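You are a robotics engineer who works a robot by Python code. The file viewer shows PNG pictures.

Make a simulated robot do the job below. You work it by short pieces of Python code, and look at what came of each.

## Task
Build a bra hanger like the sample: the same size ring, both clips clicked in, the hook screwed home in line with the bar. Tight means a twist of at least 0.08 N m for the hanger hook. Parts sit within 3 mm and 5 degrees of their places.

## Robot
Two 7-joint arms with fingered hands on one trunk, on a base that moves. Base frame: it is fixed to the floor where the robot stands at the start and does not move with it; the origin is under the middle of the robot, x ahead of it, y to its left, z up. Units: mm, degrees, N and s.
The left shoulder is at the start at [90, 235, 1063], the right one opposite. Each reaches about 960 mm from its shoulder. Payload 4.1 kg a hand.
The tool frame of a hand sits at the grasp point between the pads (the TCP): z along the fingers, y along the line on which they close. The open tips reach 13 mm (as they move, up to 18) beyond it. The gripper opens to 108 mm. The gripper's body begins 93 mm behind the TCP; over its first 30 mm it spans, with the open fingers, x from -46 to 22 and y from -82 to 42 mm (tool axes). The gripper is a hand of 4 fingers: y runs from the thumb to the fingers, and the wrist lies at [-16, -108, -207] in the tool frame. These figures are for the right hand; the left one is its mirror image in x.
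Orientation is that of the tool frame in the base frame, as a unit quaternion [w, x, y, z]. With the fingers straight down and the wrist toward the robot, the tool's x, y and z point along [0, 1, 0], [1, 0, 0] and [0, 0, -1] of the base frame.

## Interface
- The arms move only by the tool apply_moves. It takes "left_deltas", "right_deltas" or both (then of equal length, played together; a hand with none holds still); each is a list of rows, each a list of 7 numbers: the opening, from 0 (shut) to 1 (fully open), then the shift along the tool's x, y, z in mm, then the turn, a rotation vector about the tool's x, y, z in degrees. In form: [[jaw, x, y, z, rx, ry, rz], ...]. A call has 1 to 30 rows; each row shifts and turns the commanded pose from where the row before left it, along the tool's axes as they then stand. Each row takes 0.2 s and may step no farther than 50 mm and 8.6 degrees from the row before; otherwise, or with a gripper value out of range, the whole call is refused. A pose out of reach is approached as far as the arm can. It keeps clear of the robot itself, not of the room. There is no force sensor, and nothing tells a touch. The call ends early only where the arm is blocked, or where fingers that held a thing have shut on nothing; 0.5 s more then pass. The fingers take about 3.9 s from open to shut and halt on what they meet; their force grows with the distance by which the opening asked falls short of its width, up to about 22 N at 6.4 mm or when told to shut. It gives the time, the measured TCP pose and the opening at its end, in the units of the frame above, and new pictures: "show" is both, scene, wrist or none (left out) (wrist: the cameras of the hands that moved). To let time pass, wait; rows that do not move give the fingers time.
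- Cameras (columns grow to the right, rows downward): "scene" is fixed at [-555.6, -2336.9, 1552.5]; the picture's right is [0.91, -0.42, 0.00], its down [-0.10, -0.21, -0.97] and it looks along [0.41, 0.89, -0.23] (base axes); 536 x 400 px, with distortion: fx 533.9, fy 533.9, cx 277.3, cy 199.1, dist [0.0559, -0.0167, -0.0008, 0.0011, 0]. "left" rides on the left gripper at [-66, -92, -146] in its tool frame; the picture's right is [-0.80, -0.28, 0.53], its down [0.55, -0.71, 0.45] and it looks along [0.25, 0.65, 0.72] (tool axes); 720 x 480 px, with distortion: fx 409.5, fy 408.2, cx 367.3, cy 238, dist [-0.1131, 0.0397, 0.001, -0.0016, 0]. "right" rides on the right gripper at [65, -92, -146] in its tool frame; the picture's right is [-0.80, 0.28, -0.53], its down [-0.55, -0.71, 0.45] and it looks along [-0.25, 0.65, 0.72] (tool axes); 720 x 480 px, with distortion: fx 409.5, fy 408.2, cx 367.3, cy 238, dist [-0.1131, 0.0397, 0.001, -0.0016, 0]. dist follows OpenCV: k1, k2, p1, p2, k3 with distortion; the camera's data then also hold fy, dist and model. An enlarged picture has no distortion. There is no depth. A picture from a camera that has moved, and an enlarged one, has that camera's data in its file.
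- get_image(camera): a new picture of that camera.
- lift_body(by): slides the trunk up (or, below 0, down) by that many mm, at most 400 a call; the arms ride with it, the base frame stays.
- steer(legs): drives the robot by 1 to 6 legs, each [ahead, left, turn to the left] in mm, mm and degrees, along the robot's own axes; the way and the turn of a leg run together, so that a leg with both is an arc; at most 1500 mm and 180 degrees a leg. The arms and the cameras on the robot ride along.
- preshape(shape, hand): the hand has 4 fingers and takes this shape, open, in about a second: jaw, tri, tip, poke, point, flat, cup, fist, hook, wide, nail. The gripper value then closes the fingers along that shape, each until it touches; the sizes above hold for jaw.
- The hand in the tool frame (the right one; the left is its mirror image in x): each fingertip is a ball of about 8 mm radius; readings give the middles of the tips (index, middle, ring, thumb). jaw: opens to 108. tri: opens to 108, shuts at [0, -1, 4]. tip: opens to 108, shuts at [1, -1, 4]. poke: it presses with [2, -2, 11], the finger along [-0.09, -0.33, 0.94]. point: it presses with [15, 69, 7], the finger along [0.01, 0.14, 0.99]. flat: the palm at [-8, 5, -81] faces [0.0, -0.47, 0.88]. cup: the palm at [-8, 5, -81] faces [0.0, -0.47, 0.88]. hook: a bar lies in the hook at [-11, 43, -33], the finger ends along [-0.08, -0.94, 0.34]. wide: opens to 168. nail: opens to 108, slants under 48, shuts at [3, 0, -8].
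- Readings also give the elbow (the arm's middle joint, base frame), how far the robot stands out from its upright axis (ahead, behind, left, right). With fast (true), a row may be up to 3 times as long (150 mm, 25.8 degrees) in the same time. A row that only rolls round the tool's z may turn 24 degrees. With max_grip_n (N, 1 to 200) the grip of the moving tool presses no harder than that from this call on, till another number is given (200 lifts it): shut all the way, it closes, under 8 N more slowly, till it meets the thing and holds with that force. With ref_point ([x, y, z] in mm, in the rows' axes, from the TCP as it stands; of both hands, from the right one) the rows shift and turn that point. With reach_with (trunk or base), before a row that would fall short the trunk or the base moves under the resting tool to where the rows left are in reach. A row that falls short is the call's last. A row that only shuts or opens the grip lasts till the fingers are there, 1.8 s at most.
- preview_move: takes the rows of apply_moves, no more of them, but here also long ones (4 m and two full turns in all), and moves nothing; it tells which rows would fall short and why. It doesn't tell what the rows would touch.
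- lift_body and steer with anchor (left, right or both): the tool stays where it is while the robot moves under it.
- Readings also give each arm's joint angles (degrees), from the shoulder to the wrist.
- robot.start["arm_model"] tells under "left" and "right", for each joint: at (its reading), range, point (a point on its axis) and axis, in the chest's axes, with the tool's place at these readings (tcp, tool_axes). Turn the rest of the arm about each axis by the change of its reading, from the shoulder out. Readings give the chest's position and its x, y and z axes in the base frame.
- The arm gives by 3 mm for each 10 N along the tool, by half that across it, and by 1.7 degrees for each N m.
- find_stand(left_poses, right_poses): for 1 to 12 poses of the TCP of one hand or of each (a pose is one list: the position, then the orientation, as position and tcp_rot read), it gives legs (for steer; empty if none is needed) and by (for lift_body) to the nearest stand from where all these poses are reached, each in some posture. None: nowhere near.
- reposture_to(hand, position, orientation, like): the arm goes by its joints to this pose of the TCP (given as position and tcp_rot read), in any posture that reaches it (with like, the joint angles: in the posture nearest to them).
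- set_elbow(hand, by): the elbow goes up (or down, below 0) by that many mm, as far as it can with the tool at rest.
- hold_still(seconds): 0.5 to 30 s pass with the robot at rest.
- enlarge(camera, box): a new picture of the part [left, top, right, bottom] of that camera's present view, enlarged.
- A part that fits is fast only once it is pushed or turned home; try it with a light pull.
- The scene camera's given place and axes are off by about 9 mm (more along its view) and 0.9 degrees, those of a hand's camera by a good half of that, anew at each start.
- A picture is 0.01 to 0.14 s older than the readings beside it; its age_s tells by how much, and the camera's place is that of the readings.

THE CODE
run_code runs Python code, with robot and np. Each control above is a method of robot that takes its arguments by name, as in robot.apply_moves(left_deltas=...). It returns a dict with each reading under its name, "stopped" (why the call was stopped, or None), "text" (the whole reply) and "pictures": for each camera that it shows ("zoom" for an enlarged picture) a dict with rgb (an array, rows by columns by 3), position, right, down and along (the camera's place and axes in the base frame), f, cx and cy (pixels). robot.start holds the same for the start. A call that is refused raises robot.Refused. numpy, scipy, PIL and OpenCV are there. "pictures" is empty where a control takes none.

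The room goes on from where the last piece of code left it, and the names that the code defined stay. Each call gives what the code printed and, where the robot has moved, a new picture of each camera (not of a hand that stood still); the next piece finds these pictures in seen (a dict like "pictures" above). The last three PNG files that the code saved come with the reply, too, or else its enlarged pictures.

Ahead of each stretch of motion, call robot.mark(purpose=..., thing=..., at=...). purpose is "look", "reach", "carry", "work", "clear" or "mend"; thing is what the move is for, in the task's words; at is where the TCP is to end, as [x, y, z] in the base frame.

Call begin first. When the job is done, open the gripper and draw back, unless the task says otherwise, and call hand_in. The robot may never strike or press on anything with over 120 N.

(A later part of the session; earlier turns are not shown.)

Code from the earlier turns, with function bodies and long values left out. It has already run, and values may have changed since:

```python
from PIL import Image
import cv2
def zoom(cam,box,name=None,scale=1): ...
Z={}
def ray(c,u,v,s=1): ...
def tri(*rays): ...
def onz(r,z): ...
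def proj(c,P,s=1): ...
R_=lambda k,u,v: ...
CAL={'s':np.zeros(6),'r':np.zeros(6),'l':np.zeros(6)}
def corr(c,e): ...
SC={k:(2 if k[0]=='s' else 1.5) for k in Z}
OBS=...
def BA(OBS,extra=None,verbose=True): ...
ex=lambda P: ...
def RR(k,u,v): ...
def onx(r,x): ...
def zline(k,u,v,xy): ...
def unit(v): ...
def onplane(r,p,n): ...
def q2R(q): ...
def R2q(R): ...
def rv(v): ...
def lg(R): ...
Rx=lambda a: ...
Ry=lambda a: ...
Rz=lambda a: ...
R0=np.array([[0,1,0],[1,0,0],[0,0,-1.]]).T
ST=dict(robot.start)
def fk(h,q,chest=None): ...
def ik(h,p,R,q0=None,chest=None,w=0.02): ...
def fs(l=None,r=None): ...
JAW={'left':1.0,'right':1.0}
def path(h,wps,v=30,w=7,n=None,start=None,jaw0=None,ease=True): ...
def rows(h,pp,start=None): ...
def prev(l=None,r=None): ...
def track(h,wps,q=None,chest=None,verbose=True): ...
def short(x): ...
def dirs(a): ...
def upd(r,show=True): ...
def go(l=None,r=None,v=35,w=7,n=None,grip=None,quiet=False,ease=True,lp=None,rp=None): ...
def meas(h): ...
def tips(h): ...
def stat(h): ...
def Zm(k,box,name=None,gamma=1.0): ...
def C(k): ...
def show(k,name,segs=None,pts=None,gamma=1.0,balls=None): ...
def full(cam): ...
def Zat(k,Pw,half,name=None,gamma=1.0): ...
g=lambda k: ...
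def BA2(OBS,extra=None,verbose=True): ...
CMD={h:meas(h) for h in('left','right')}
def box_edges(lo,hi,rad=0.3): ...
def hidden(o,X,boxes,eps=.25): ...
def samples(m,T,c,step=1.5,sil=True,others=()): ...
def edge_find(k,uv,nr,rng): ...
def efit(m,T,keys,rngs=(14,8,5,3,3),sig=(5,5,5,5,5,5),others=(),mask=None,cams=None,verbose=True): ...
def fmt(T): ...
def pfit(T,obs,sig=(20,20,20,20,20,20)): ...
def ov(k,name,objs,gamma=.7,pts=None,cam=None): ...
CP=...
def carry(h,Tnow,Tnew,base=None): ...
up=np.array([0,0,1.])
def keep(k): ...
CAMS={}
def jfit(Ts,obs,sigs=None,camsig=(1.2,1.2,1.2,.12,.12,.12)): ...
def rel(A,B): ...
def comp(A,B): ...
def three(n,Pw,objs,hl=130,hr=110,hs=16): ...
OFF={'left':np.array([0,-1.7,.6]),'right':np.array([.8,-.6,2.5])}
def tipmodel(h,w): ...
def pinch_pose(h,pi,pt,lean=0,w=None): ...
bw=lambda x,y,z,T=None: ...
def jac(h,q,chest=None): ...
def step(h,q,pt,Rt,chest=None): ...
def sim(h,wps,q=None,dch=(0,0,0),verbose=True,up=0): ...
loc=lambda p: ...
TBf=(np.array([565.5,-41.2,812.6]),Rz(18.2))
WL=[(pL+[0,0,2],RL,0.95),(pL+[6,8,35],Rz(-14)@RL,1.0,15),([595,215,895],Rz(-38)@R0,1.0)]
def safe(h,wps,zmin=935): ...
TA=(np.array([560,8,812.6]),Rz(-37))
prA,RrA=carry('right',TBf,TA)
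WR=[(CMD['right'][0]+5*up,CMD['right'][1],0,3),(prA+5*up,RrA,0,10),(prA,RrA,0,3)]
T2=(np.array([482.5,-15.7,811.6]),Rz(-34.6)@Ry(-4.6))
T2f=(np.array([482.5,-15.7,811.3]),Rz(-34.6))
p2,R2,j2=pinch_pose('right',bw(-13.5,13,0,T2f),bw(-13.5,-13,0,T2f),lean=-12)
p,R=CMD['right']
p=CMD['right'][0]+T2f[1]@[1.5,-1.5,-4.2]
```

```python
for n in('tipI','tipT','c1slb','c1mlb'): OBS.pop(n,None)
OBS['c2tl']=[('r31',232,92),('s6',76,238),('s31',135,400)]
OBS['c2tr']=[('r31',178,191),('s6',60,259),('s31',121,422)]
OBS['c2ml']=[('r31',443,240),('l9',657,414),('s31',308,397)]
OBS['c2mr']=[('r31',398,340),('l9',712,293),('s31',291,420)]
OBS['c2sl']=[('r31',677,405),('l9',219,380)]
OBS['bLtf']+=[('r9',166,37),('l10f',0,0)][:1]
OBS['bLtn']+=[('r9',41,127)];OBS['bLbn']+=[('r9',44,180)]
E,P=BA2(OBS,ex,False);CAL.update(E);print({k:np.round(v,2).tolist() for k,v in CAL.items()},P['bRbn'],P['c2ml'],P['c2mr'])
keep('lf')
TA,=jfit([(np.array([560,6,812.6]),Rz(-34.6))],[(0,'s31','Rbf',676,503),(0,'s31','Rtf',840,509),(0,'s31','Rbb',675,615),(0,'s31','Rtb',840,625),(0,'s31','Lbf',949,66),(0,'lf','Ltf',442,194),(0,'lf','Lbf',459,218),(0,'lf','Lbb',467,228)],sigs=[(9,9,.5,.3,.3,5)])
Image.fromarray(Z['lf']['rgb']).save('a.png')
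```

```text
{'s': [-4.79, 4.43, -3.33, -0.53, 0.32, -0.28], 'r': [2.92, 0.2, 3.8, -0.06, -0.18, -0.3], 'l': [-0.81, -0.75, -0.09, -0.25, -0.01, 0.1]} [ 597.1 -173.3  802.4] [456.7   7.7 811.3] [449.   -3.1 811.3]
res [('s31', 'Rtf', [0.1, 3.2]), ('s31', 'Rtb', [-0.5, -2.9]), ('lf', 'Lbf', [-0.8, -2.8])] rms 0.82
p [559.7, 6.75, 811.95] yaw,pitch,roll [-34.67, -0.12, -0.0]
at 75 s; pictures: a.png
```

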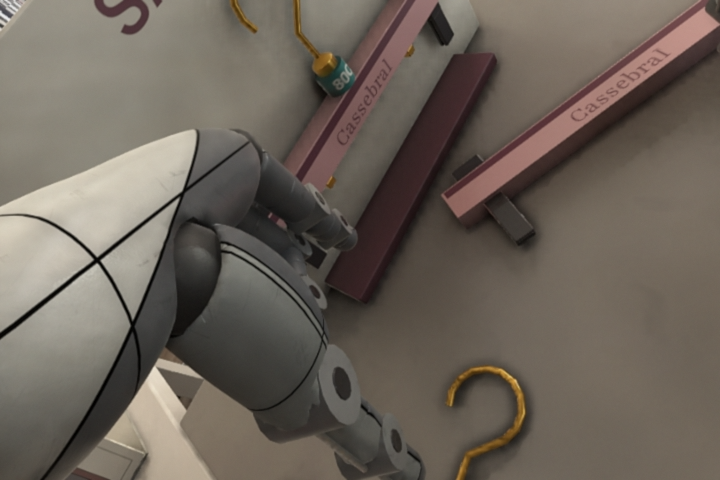

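```python
TZ=802
TA,=jfit([(np.array([560,6,810.8]),Rz(-34.6))],[(0,'s31','Rbf',676,503),(0,'s31','Rtf',840,509),(0,'s31','Rbb',675,615),(0,'s31','Rtb',840,625),(0,'s31','Lbf',949,66),(0,'lf','Ltf',442,194),(0,'lf','Lbf',459,218),(0,'lf','Lbb',467,228)],sigs=[(9,9,.3,.3,.3,5)])
T2=(np.array([481.6,-17.6,810.3]),Rz(-34)@Ry(-4.9))
T2n=comp(TA,([84,-106.8,1.5],np.eye(3)))
pr2,Rr2=carry('right',T2,T2n);p,R=CMD['right']
WR=[(p+[0,0,12],R,0,6),(p+TA[1]@[5,-8,28],R,0,10),(pr2+TA[1]@[0,0,25],Rr2,0,20),(pr2,Rr2,0,8)]
RL=Rz(-34.7)@R0@Rx(-2);pl2=bw(0,8,2.5,TA)
WL=[(bw(0,40,75,TA),RL,0.55),(pl2+[0,0,30],RL,0.38,20),(pl2,RL,0.34,10)]
print(short(prev(r=WR)),safe('left',WL))
robot.mark(purpose='carry',thing='second clip',at=pr2.tolist())
upd(robot.preshape(shape='jaw',hand='left'));JAW['left']=1.0
go(l=WL,r=WR)
three(33,bw(40,-107,0,TA),[],130,140)
```

```text
res [('s31', 'Rtf', [0.0, 3.4]), ('s31', 'Rtb', [-0.6, -2.8]), ('lf', 'Lbf', [-0.8, -2.6])] rms 0.80
p [560.16, 7.45, 810.74] yaw,pitch,roll [-34.68, -0.11, -0.01]
every row is in reach True
t 80.0 left pos [563.9  14.3 814.1] err [-0.8  0.3  0.9] rot err [0.25, 0.14, -0.12] w 37.8 
  q [74.1, 49.4, -79.8, 128.9, 42.2, -65.7, 70.3] elbow [420.9, 428.2, 1029.8] chest [4.6, -0.7, 1045.5] 
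  tips [[-8.1, 26.2, 5.1], [9.8, 25.6, 4.4], [27.1, 27.3, 0.5], [2.4, -27.1, 3.0]]
t 80.0 right pos [ 557.9 -118.1  817.8] err [-0.2  1.4  3.6] rot err [-0.1, 0.31, -0.3] w 7.7 
  q [95.8, 66.6, -101.0, 114.0, -103.5, 30.0, -158.3] elbow [361.8, -484.7, 1171.4] chest [4.6, -0.7, 1045.5] 
  tips [[2.0, 10.0, 5.4], [-8.8, -1.6, -62.8], [-27.3, -4.2, -69.3], [-0.3, -14.8, 3.6]]
at 80 s; pictures: scene, right, left, a.png, b.png, c.png
```

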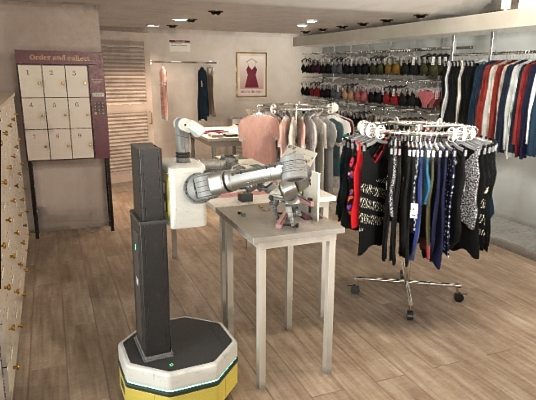

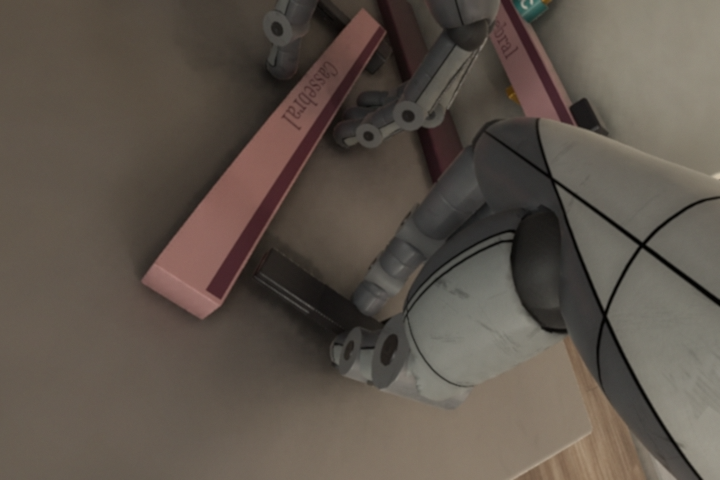

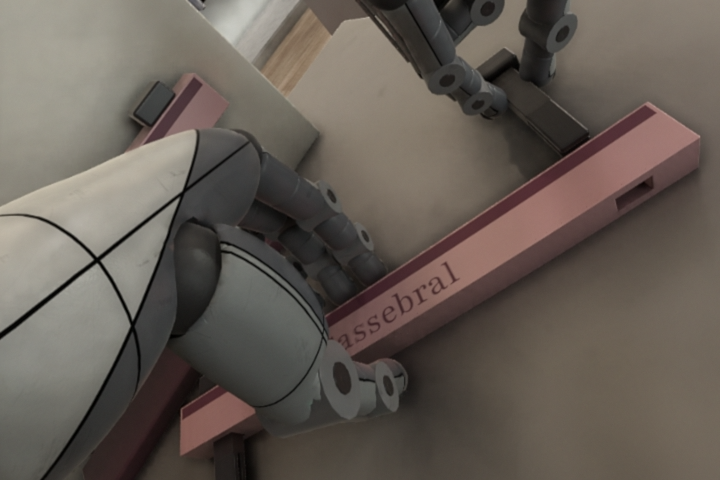

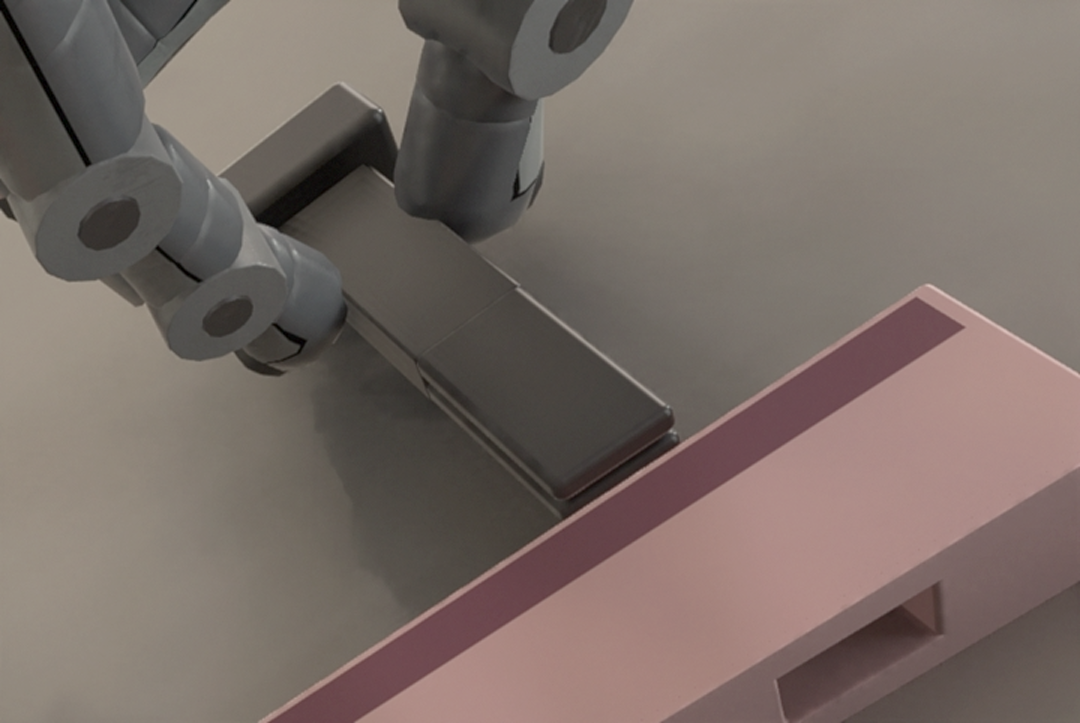

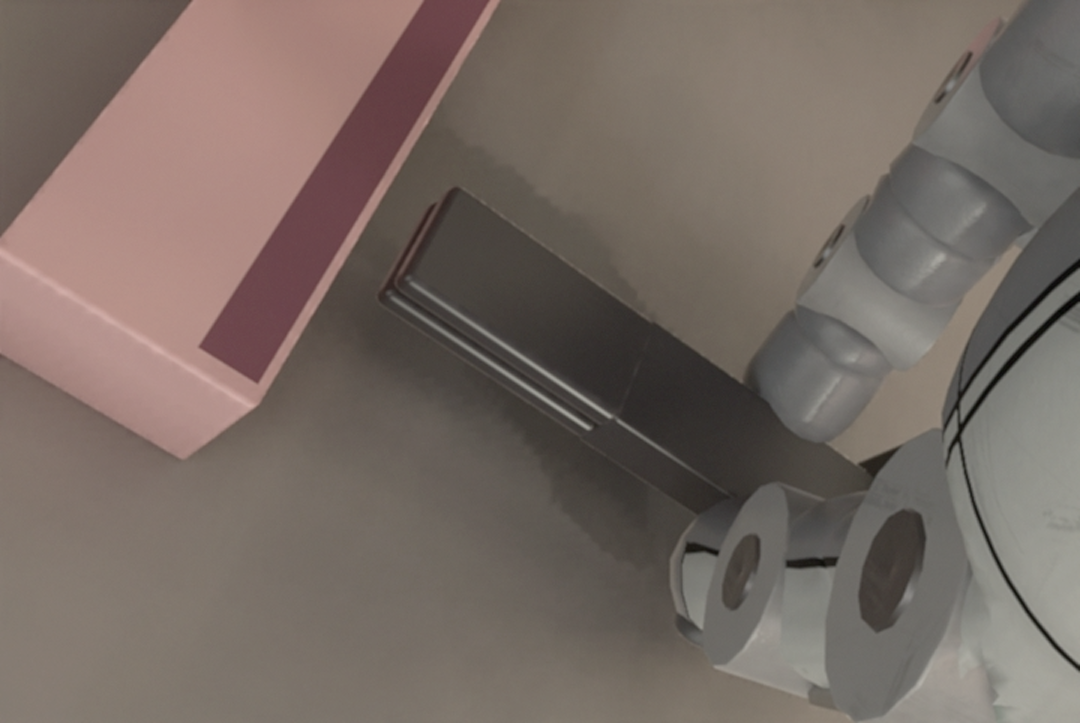

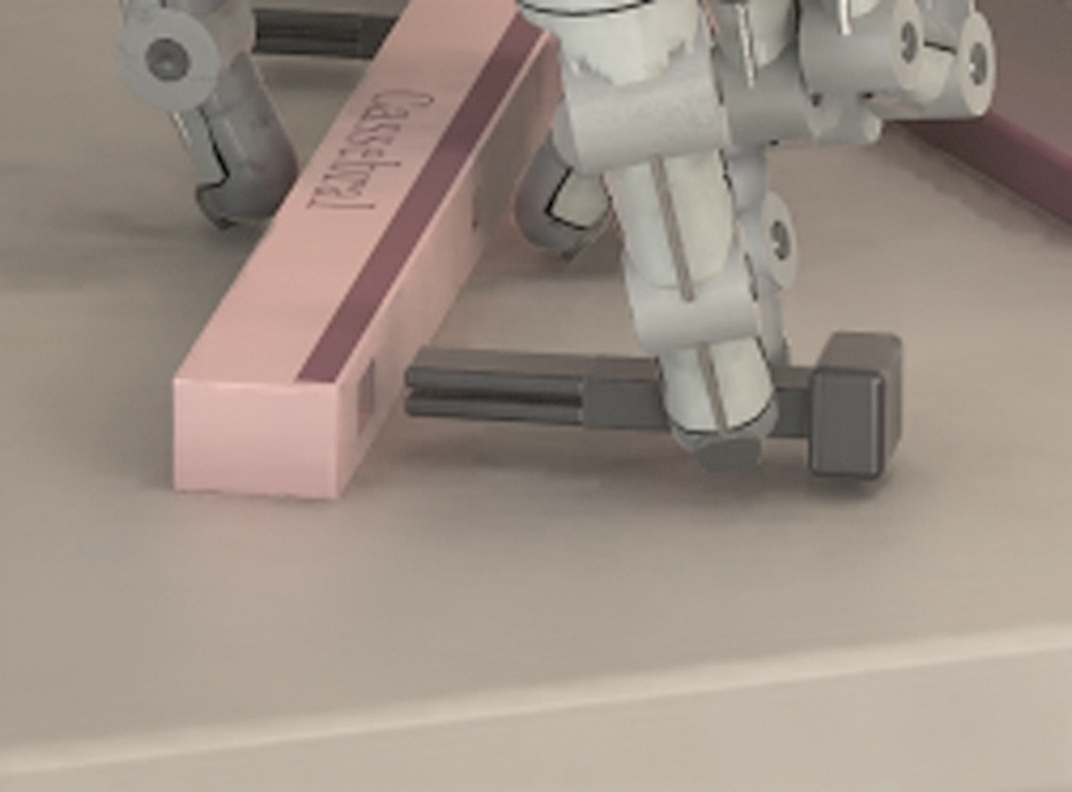

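```python
robot.mark(purpose='reach',thing='bar',at=pl2.tolist())
RL=Rz(-2.5)@RL;p=pl2+TA[1]@[0.8,0,-1]
go(lp=[(p,RL,0.28),(p,RL,0.0)],grip=12)
three(34,bw(35,-107,0,TA),[],140,140)
```

```text
t 81.7 left pos [567.1  14.6 814.2] err [1.7 1.  2. ] rot err [0.28, -0.14, 0.18] w 18.1 
  q [74.2, 49.7, -79.8, 128.4, 43.1, -63.8, 67.8] elbow [414.1, 431.0, 1032.1] chest [4.1, -0.6, 1045.6] 
  tips [[-9.5, 13.6, 4.7], [9.9, 14.4, 3.6], [26.8, 14.1, 0.2], [1.4, -23.8, 3.4]]
at 82 s; pictures: scene, left, a.png, b.png, c.png
```

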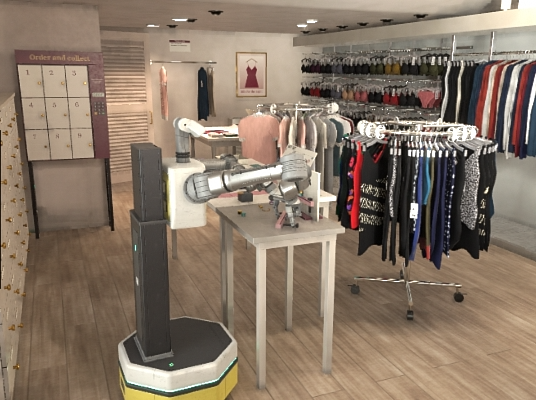

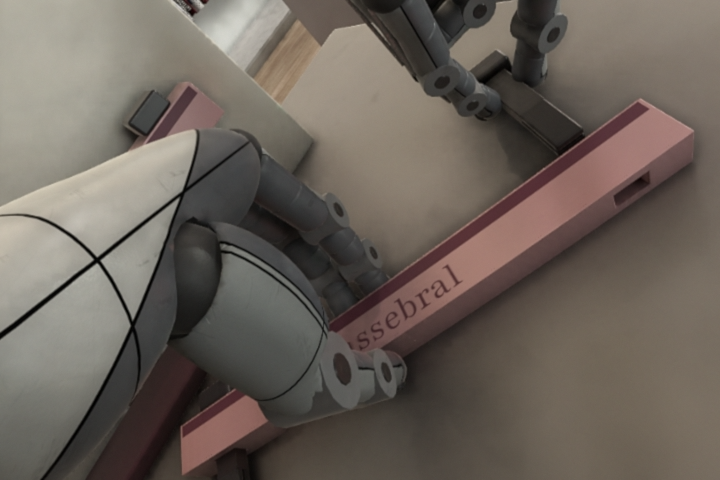

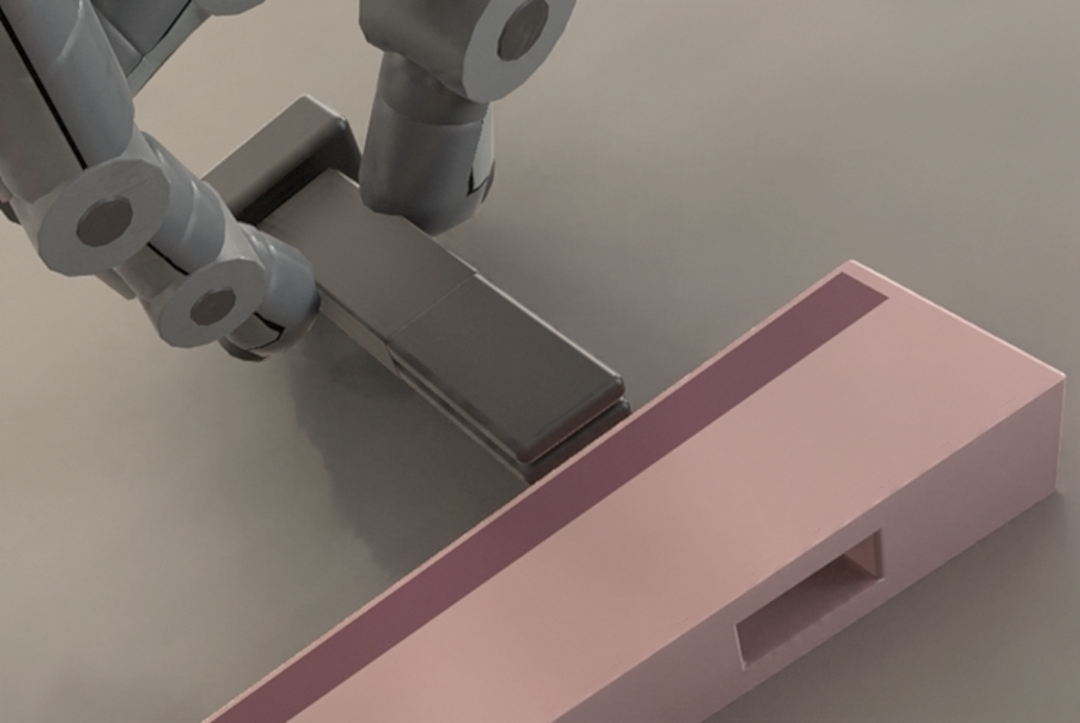

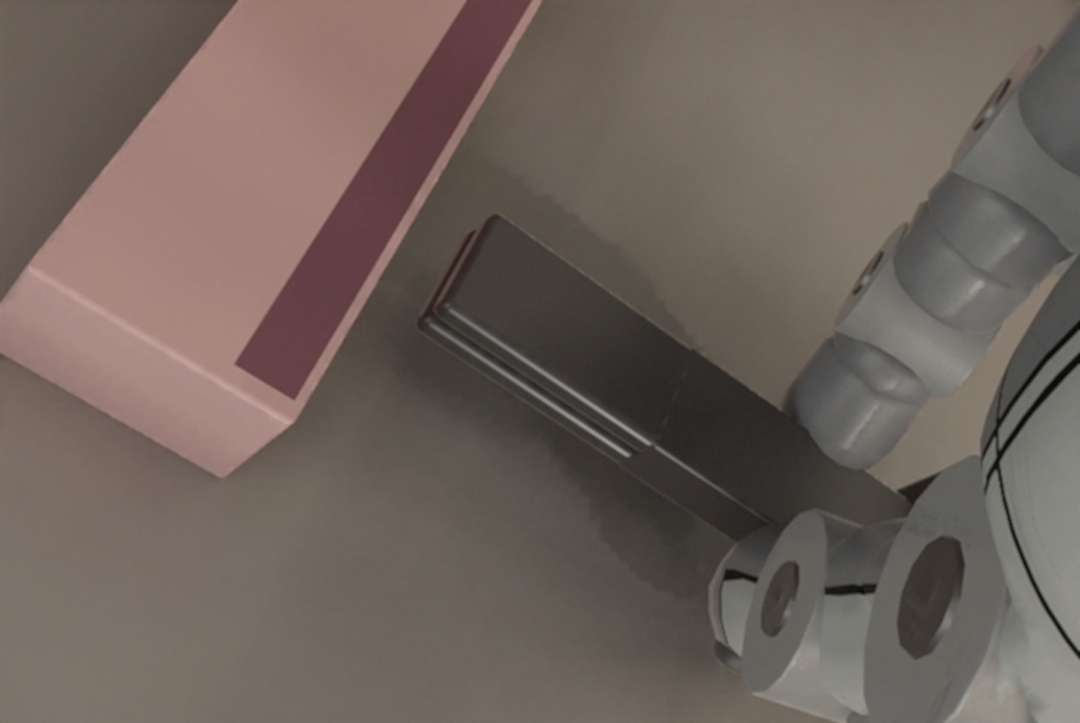

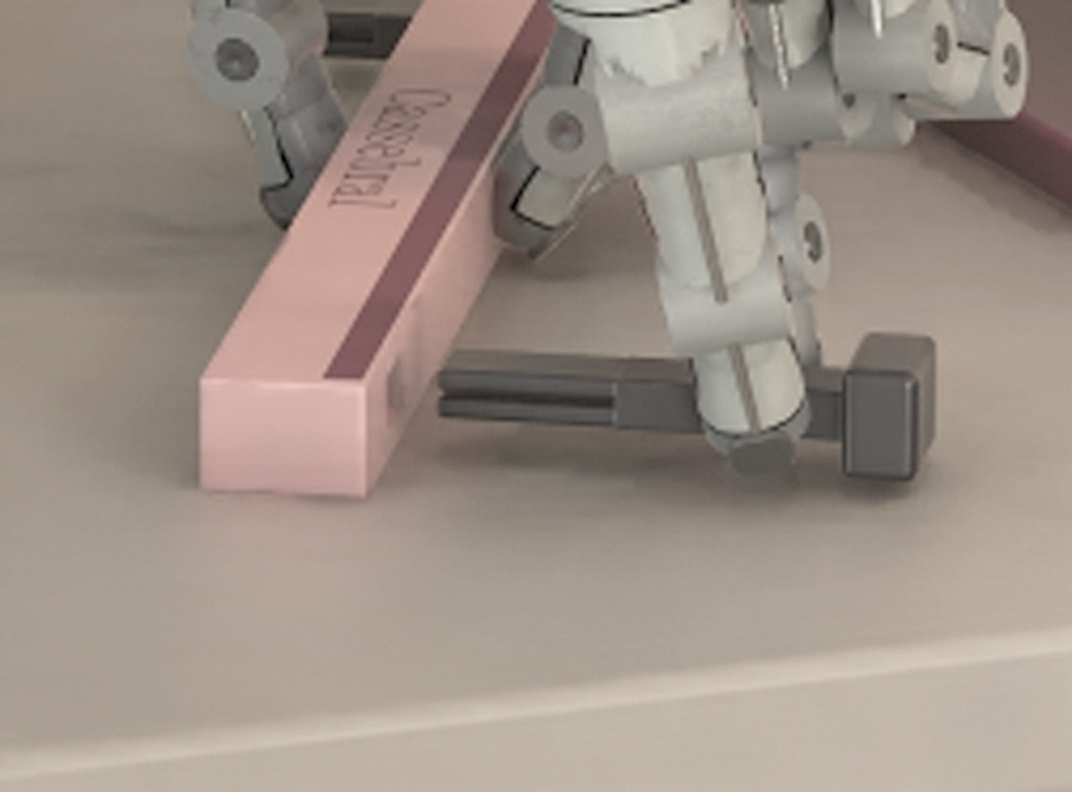

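```python
CP['tl']=(-62.2,6.5,3.5);CP['tr']=(-62.2,-6.5,3.5)
obsB=[(0,'l34','Rtf',849,259),(0,'l34','Rbf',1065,376),(0,'l34','Rbb',1057,489),(0,'r34','Rtf',296,421),(0,'r34','Rbf',27,265),(0,'r34','Rtb',222,478),(0,'s34','Rbf',201,378),(0,'s34','Rtf',365,382),(0,'s34','Rbb',201,490),(0,'s34','Rtb',365,496),(0,'lf','Ltf',180,427),(0,'lf','Lbf',182,474)]
obsC=[(1,'l34','sr',331,167),(1,'l34','mr',478,271),(1,'l34','ml',387,342),(1,'l34','tr',624,381),(1,'l34','tl',527,459),(1,'r34','ml',693,349),(1,'r34','mr',654,445),(1,'r34','tl',495,214),(1,'r34','tr',444,305),(1,'r34','mrb',618,464),(1,'s34','mr',615,383),(1,'s34','mrb',615,428),(1,'s34','tr',440,371),(1,'s34','trb',440,415)]
TA,T2=jfit([TA,T2n],obsB+obsC,sigs=[(5,5,.5,.5,.5,5),(20,)*6])
T2e=efit('clip',T2,['l34','r34'],rngs=(4,3,3),sig=(1,1,1,2,2,2),others=[('bar',TA)],cams=CAMS,mask=lambda X,k:X[:,0]<-26)
for T in(T2,T2e):
    q=rel(TA,T);print(fmt(q),'tip',q[0]+q[1]@[-62.6,0,0])
for u,v in((733,624),(883,527),(885,578),(743,671)): print('slot',TA[1].T@(onplane(ray(CAMS['l34'],u,v,1.5),TA[0]-12.8*TA[1][:,0],TA[1][:,0])-TA[0]))
ov('s34','c.png',[('clip',T2),('bar',TA)],cam=CAMS['s34'])
```

```text
res [('s34', 'Rtf', [1.4, 2.7]), ('s34', 'Rbb', [1.3, -2.8]), ('l34', 'mr', [1.2, 2.6]), ('l34', 'tl', [-4.3, -5.3]), ('s34', 'mr', [-2.0, -3.4]), ('s34', 'tr', [-0.7, 3.2]), ('s34', 'trb', [-0.5, 2.8])] rms 0.91
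p [558.07, 6.89, 810.87] yaw,pitch,roll [-34.25, -0.48, -0.17]
p [567.27, -127.22, 813.35] yaw,pitch,roll [-34.56, -0.83, -1.41]
rel p [83.09, -105.69, 1.47] yaw,pitch,roll [-0.31, -0.35, -1.25] sd [0.16, 0.22, 0.58, 0.22, 0.45, 0.92]
clip p [567.32, -127.51, 812.81] yaw,pitch,roll [-35.08, -0.23, -0.73] n [57, 67] med [0.44, 0.17] sd [0.13, 0.16, 0.33, 1.19, 0.85, 0.23]
p [83.09, -105.69, 1.47] yaw,pitch,roll [-0.31, -0.35, -1.25] tip [  20.5 -105.3    1.1]
p [83.29, -105.9, 0.92] yaw,pitch,roll [-0.84, 0.26, -0.58] tip [  20.7 -105.     1.2]
slot [-12.8 -98.7   4.8]
slot [ -12.8 -114.7    4.3]
slot [ -12.8 -114.6   -4.6]
slot [-12.8 -98.8  -4.6]
at 82 s; pictures: c.png
```

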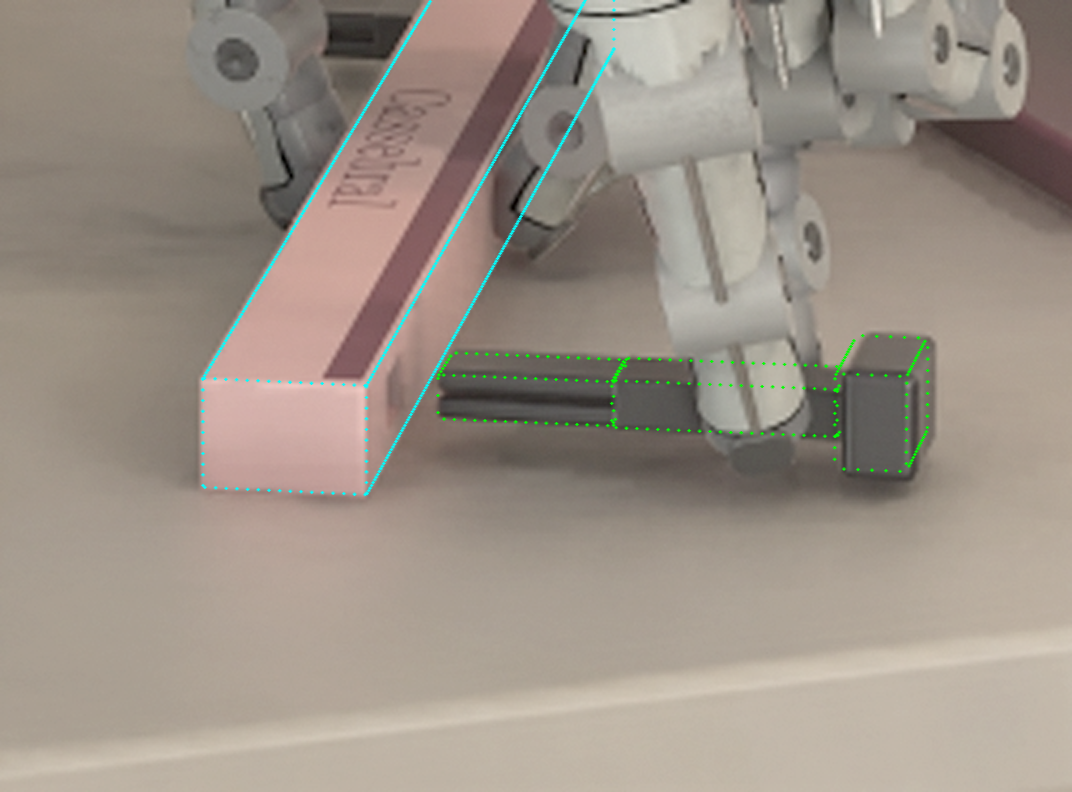

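```python
p,R=CMD['right'];B=Rz(-34.25)
robot.mark(purpose='work',thing='second clip',at=(p+B@[-43,-1.5,-1]).tolist())
go(rp=[(p+B@[-3,-1.4,-1.1],R,0),(p+B@[-6,-1.5,-1.1],R,0)])
T2n=comp(TA,([77.1,-107.2,0.3],Rz(-.4)@Ry(-.3)))
three(35,bw(35,-107,0,TA),[],140,140)
```

```text
t 82.6 right pos [ 550.7 -118.5  818.4] err [-1.6 -1.1  5.3] rot err [-0.24, 0.24, -0.3] w 7.7 
  q [95.7, 66.6, -100.5, 115.2, -105.3, 30.7, -156.2] elbow [360.6, -485.5, 1169.3] chest [4.1, -0.6, 1045.6] 
  tips [[2.0, 10.0, 5.4], [-8.8, -1.6, -62.8], [-27.3, -4.2, -69.3], [-0.3, -14.8, 3.6]]
at 83 s; pictures: scene, right, a.png, b.png, c.png
```

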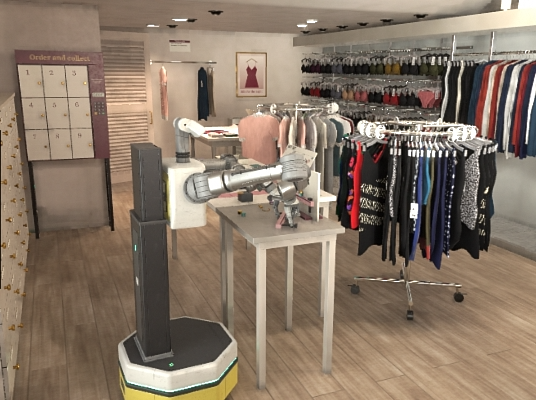

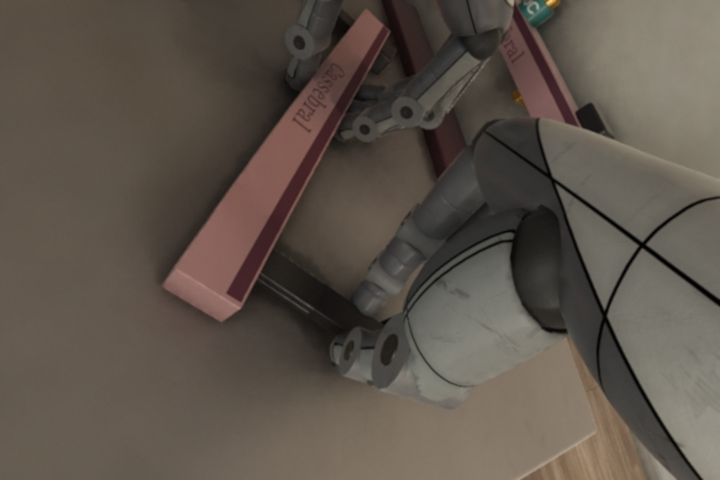

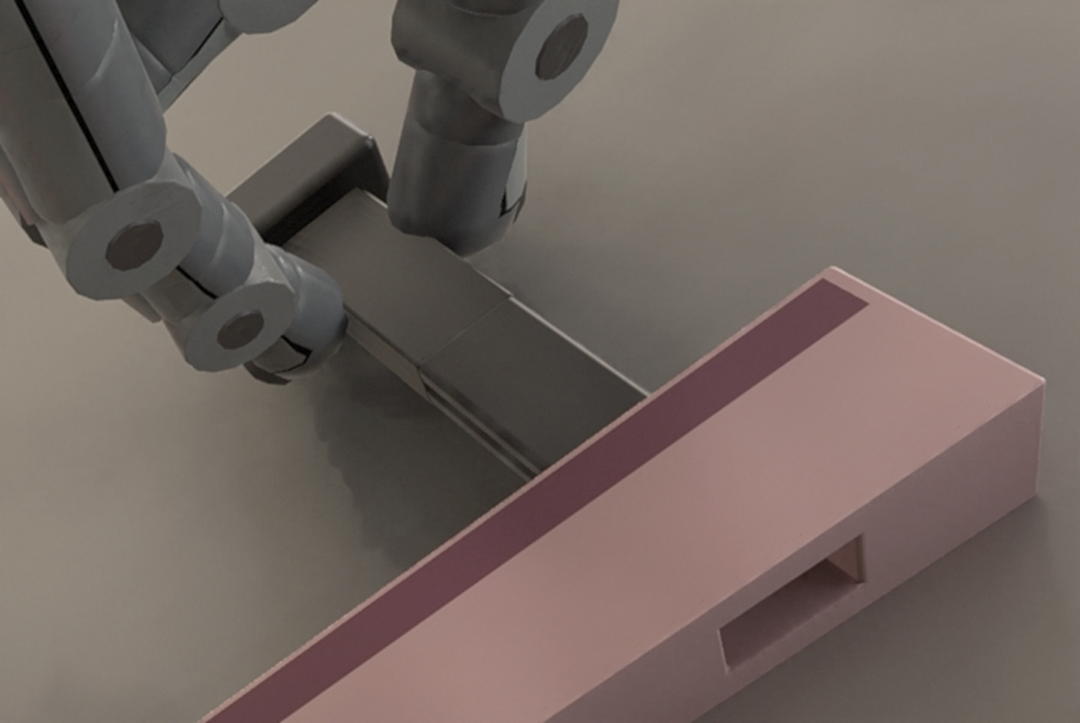

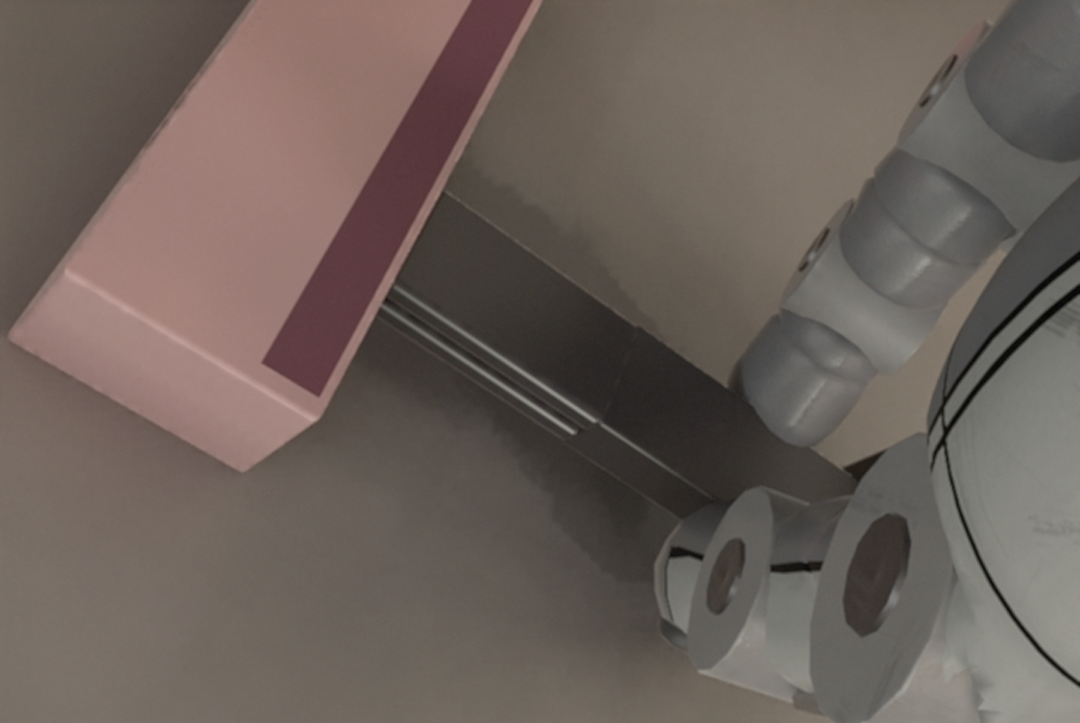

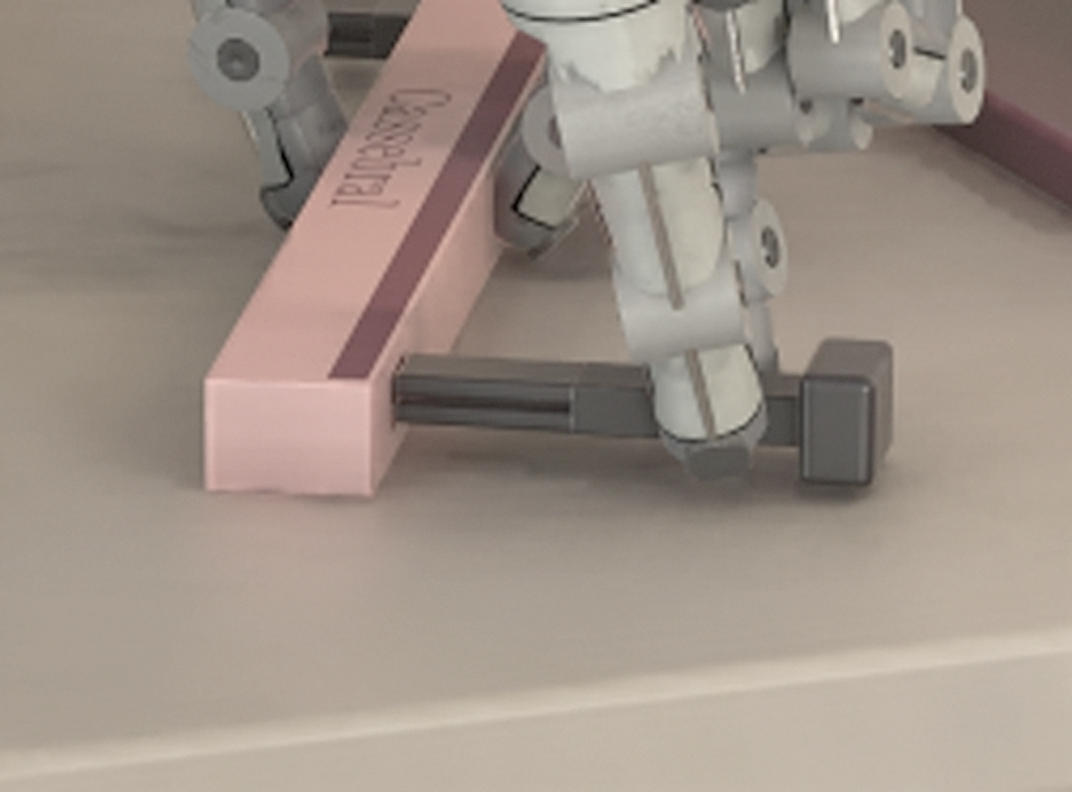

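```python
obsB=[(0,'l35','Rtf',831,265),(0,'l35','Rbf',1045,381),(0,'l35','Rbb',1037,494),(0,'r35','Rtf',319,419),(0,'r35','Rbf',65,266),(0,'r35','Rtb',244,473),(0,'r35','Rbb',8,339),(0,'s35','Rbf',206,378),(0,'s35','Rtf',371,382),(0,'s35','Rbb',206,490),(0,'s35','Rtb',371,496),(0,'lf','Ltf',180,428),(0,'lf','Lbf',182,475)]
obsC=[(1,'l35','sr',359,187),(1,'l35','mr',514,294),(1,'l35','ml',420,366),(1,'r35','ml',638,326),(1,'r35','mr',600,423),(1,'r35','mrb',563,441),(1,'s35','mr',572,388),(1,'s35','mrb',572,434),(1,'s35','tr',396,377),(1,'s35','trb',396,421)]
TA,T2=jfit([TA,T2n],obsB+obsC,sigs=[(5,5,.5,.5,.5,5),(20,20,20,.5,.5,.5)])
q=rel(TA,T2);print('tip',q[0]+q[1]@[-62.6,0,0])
```

```text
res [('s35', 'Rtf', [-0.5, 2.6]), ('lf', 'Ltf', [0.8, -2.7])] rms 0.58
p [558.25, 7.06, 810.81] yaw,pitch,roll [-34.01, -0.81, -0.23]
p [560.94, -125.19, 812.54] yaw,pitch,roll [-34.63, -0.23, -0.12]
rel p [76.22, -108.12, 0.22] yaw,pitch,roll [-0.61, 0.59, 0.1] sd [0.17, 0.26, 0.51, 0.36, 0.48, 0.47]
tip [  13.6 -107.4    0.9]
at 83 s; pictures: none, as the robot has not moved
```

```python
def tmatch(k1,k2,box):
    s=SC[k1];x0,y0,x1,y1=[int(b/s) for b in box]
    m=cv2.matchTemplate(Z[k2]['rgb'],Z[k1]['rgb'][y0:y1,x0:x1],cv2.TM_CCOEFF_NORMED);_,v,_,l=cv2.minMaxLoc(m)
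    return np.array([l[0]-x0-(Z[k2]['cx']-Z[k1]['cx']),l[1]-y0-(Z[k2]['cy']-Z[k1]['cy'])])*s,v
p,R=CMD['right'];B=Rz(-34.0)
go(rp=[(p+B@[-d,0.9,0],R,0) for d in(0.5,2,4,7,11)],quiet=True)
Zat('s36',bw(35,-107,0,TA),16);d,v=tmatch('s35','s36',(190,340,385,510));print(d,v)
if abs(d[0])<12: go(rp=[(p+B@[-d,1.1,0],R,0) for d in(15,20,25,30,35,38)])
three(37,bw(15,-107,0,TA),[],140,0)
```

```text
[2. 0.] 0.9861122965812683
t 85.8 right pos [521.1 -95.2 816. ] err [-0.3  0.   2.9] rot err [-0.24, 0.24, -0.3] w 7.5 
  q [95.1, 64.8, -97.1, 121.0, -113.6, 35.7, -144.7] elbow [370.8, -476.5, 1167.3] chest [4.1, -0.6, 1045.6] 
  tips [[2.0, 10.0, 5.4], [-8.8, -1.6, -62.8], [-27.3, -4.2, -69.3], [-0.3, -14.8, 3.6]]
at 86 s; pictures: scene, right, a.png, c.png
```

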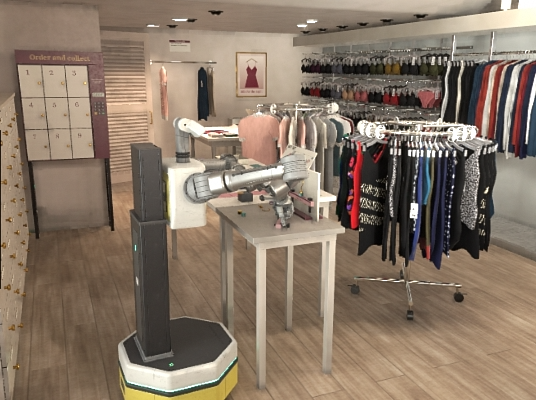

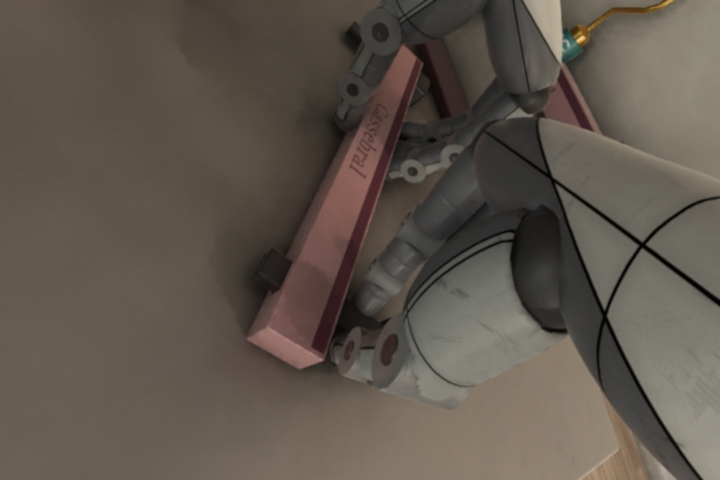

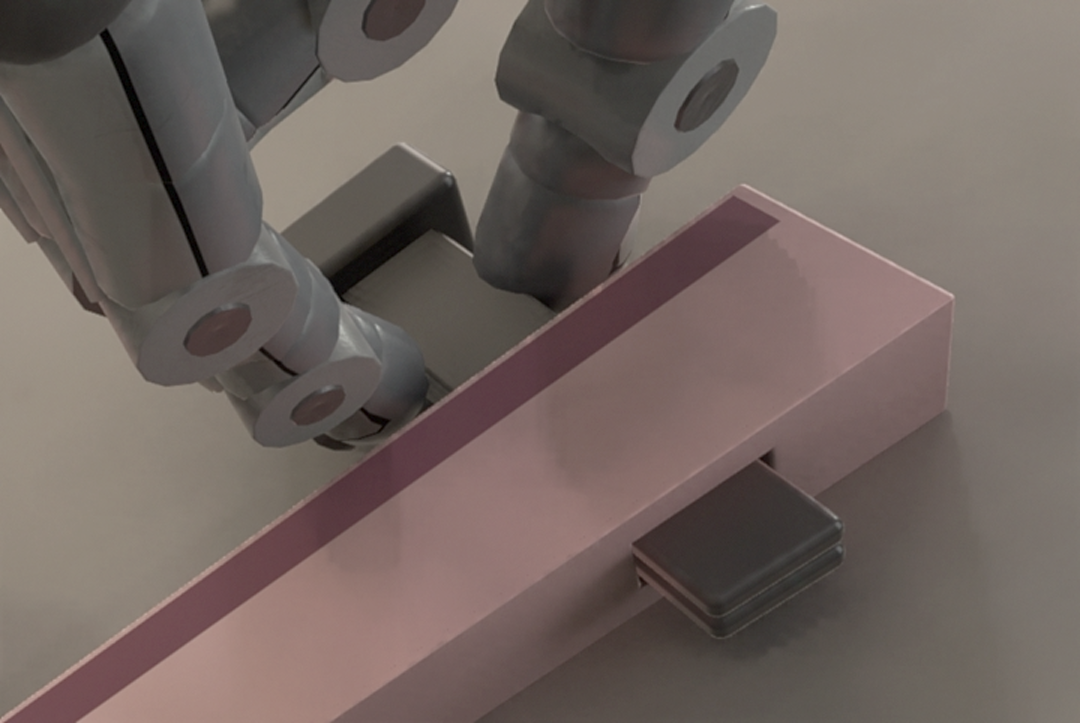

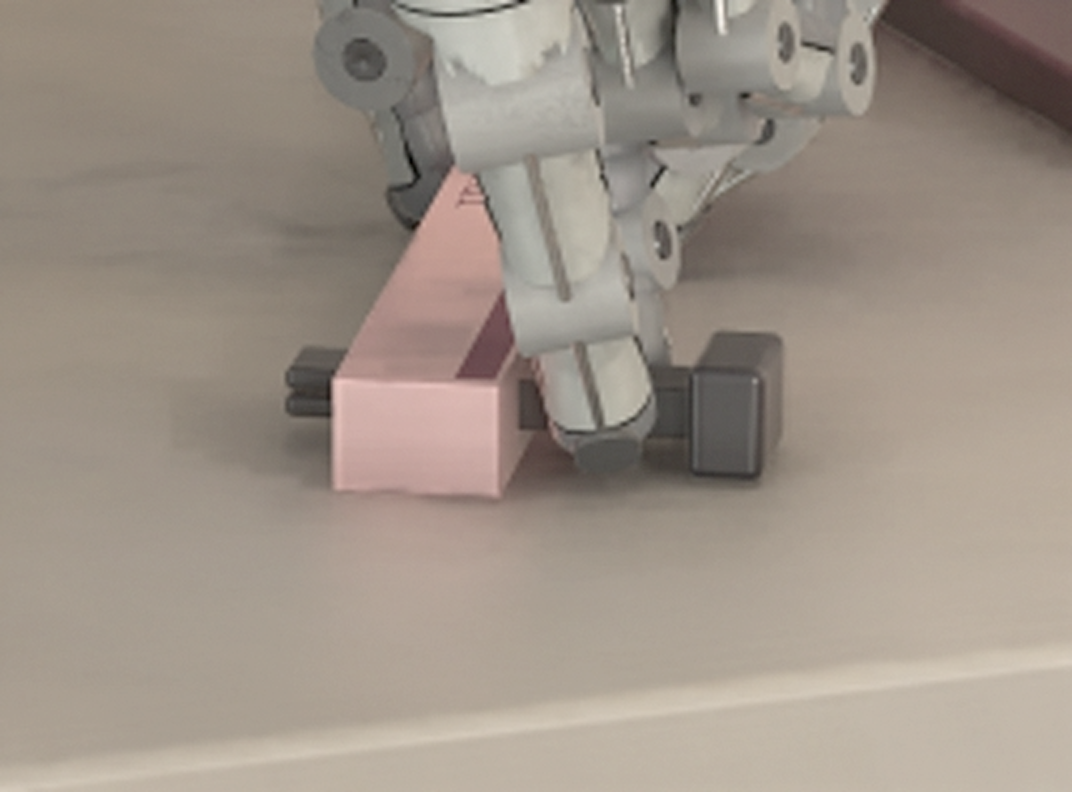

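```python
TBf=(np.array([558.4,7.0,810.8]),Rz(-33.9));OFF['right']=np.array([-.5,-.3,3.4])
pp,Rp,jp=pinch_pose('right',bw(63,-112.5,1.5),bw(-24,-124,1.5),lean=22)
p,R=CMD['right']
W=[(p+B@[2,0,3],R,0.3),(p+B@[2,-3,28],R,0.36,15),(pp+[0,0,28],Rp,jp),(pp,Rp,jp,10)]
pe=pinch_pose('right',bw(31,-111.5,0),bw(-19.5,-122,0),lean=22);pt_=pinch_pose('right',bw(39,-100,0),bw(-62,-107,0),lean=22)
print(Rp[:,2],short(prev(r=W+[pe,pt_])));sim('right',W+[pe,pt_])
print(fk('left',ST['left_joint angles'])[2][4:], full('left')['position'], pe[0]+pe[1]@[65,-92,-146],pt_[0]+pt_[1]@[65,-92,-146])
```

```text
[ 0.2  0.3 -0.9] every row is in reach
right start [  95.   65.  -97.  121. -114.   36. -145.] elbow [ 372. -476. 1166.]
  [523. -96. 816.] [  95.   65.  -97.  120. -113.   35. -146.] err 0 elbow [ 373. -476. 1164.] min z 1164 wrist [ 445. -187. 1018.]
  [521. -99. 841.] [  98.   66.  -98.  120. -108.   35. -149.] err 0 elbow [ 363. -480. 1181.] min z 1181 wrist [ 444. -189. 1043.]
  [ 510. -101.  841.] [  85.   57.  -77.  133. -128.   89.  -46.] err 0 elbow [ 406. -449. 1111.] min z 1111 wrist [ 371. -128. 1028.]
  [ 510. -101.  813.] [  82.   55.  -79.  132. -133.   88.  -45.] err 0 elbow [ 410. -447. 1092.] min z 1092 wrist [ 371. -128. 1000.]
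  [499. -93. 811.] [  82.   55.  -80.  134. -134.   87.  -46.] err 0 elbow [ 411. -446. 1091.] min z 1091 wrist [ 360. -130.  996.]
  [492. -72. 812.] [  83.   47.  -78.  132. -132.   97.  -37.] err 0 elbow [ 436. -403. 1079.] min z 1079 wrist [353. -90. 999.]
[[ 442.9  325.7 1010.9]
 [ 480.    95.  1018.8]
 [ 507.8   74.3  976.1]] [451.1  18.9 957.9] [417.6 -48.6 970.5] [420.4 -17.1 972.4]
at 86 s; pictures: scene
```

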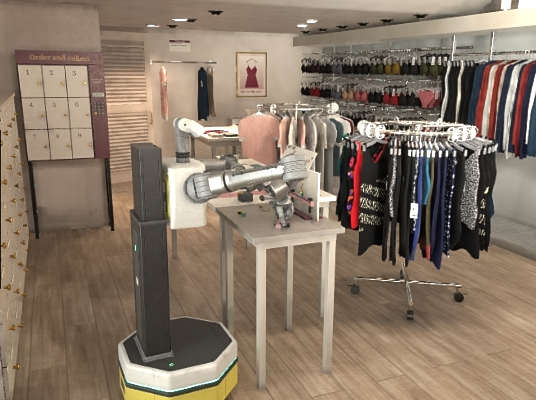

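```python
robot.mark(purpose='reach',thing='second clip',at=pp.tolist())
go(r=W,w=7.8)
three(38,bw(15,-112,0),[],150,150)
print((tips('right')[[0,3]]-TBf[0])@TBf[1])
```

```text
t 92.1 right pos [ 509.2 -101.5  815.7] err [-0.6 -0.2  2.7] rot err [0.12, 0.3, 0.21] w 75.6 
  q [83.4, 55.3, -79.9, 133.1, -132.3, 88.2, -44.0] elbow [413.8, -445.2, 1102.0] chest [4.0, 0.1, 1048.9] 
  tips [[0.5, 43.8, 4.6], [-8.9, -4.3, -51.0], [-27.4, -8.6, -59.9], [-4.6, -44.5, 3.1]]
[[  63.1 -112.2    0.2]
 [ -24.6 -123.8    1. ]]
at 92 s; pictures: scene, right, a.png, b.png, c.png
```

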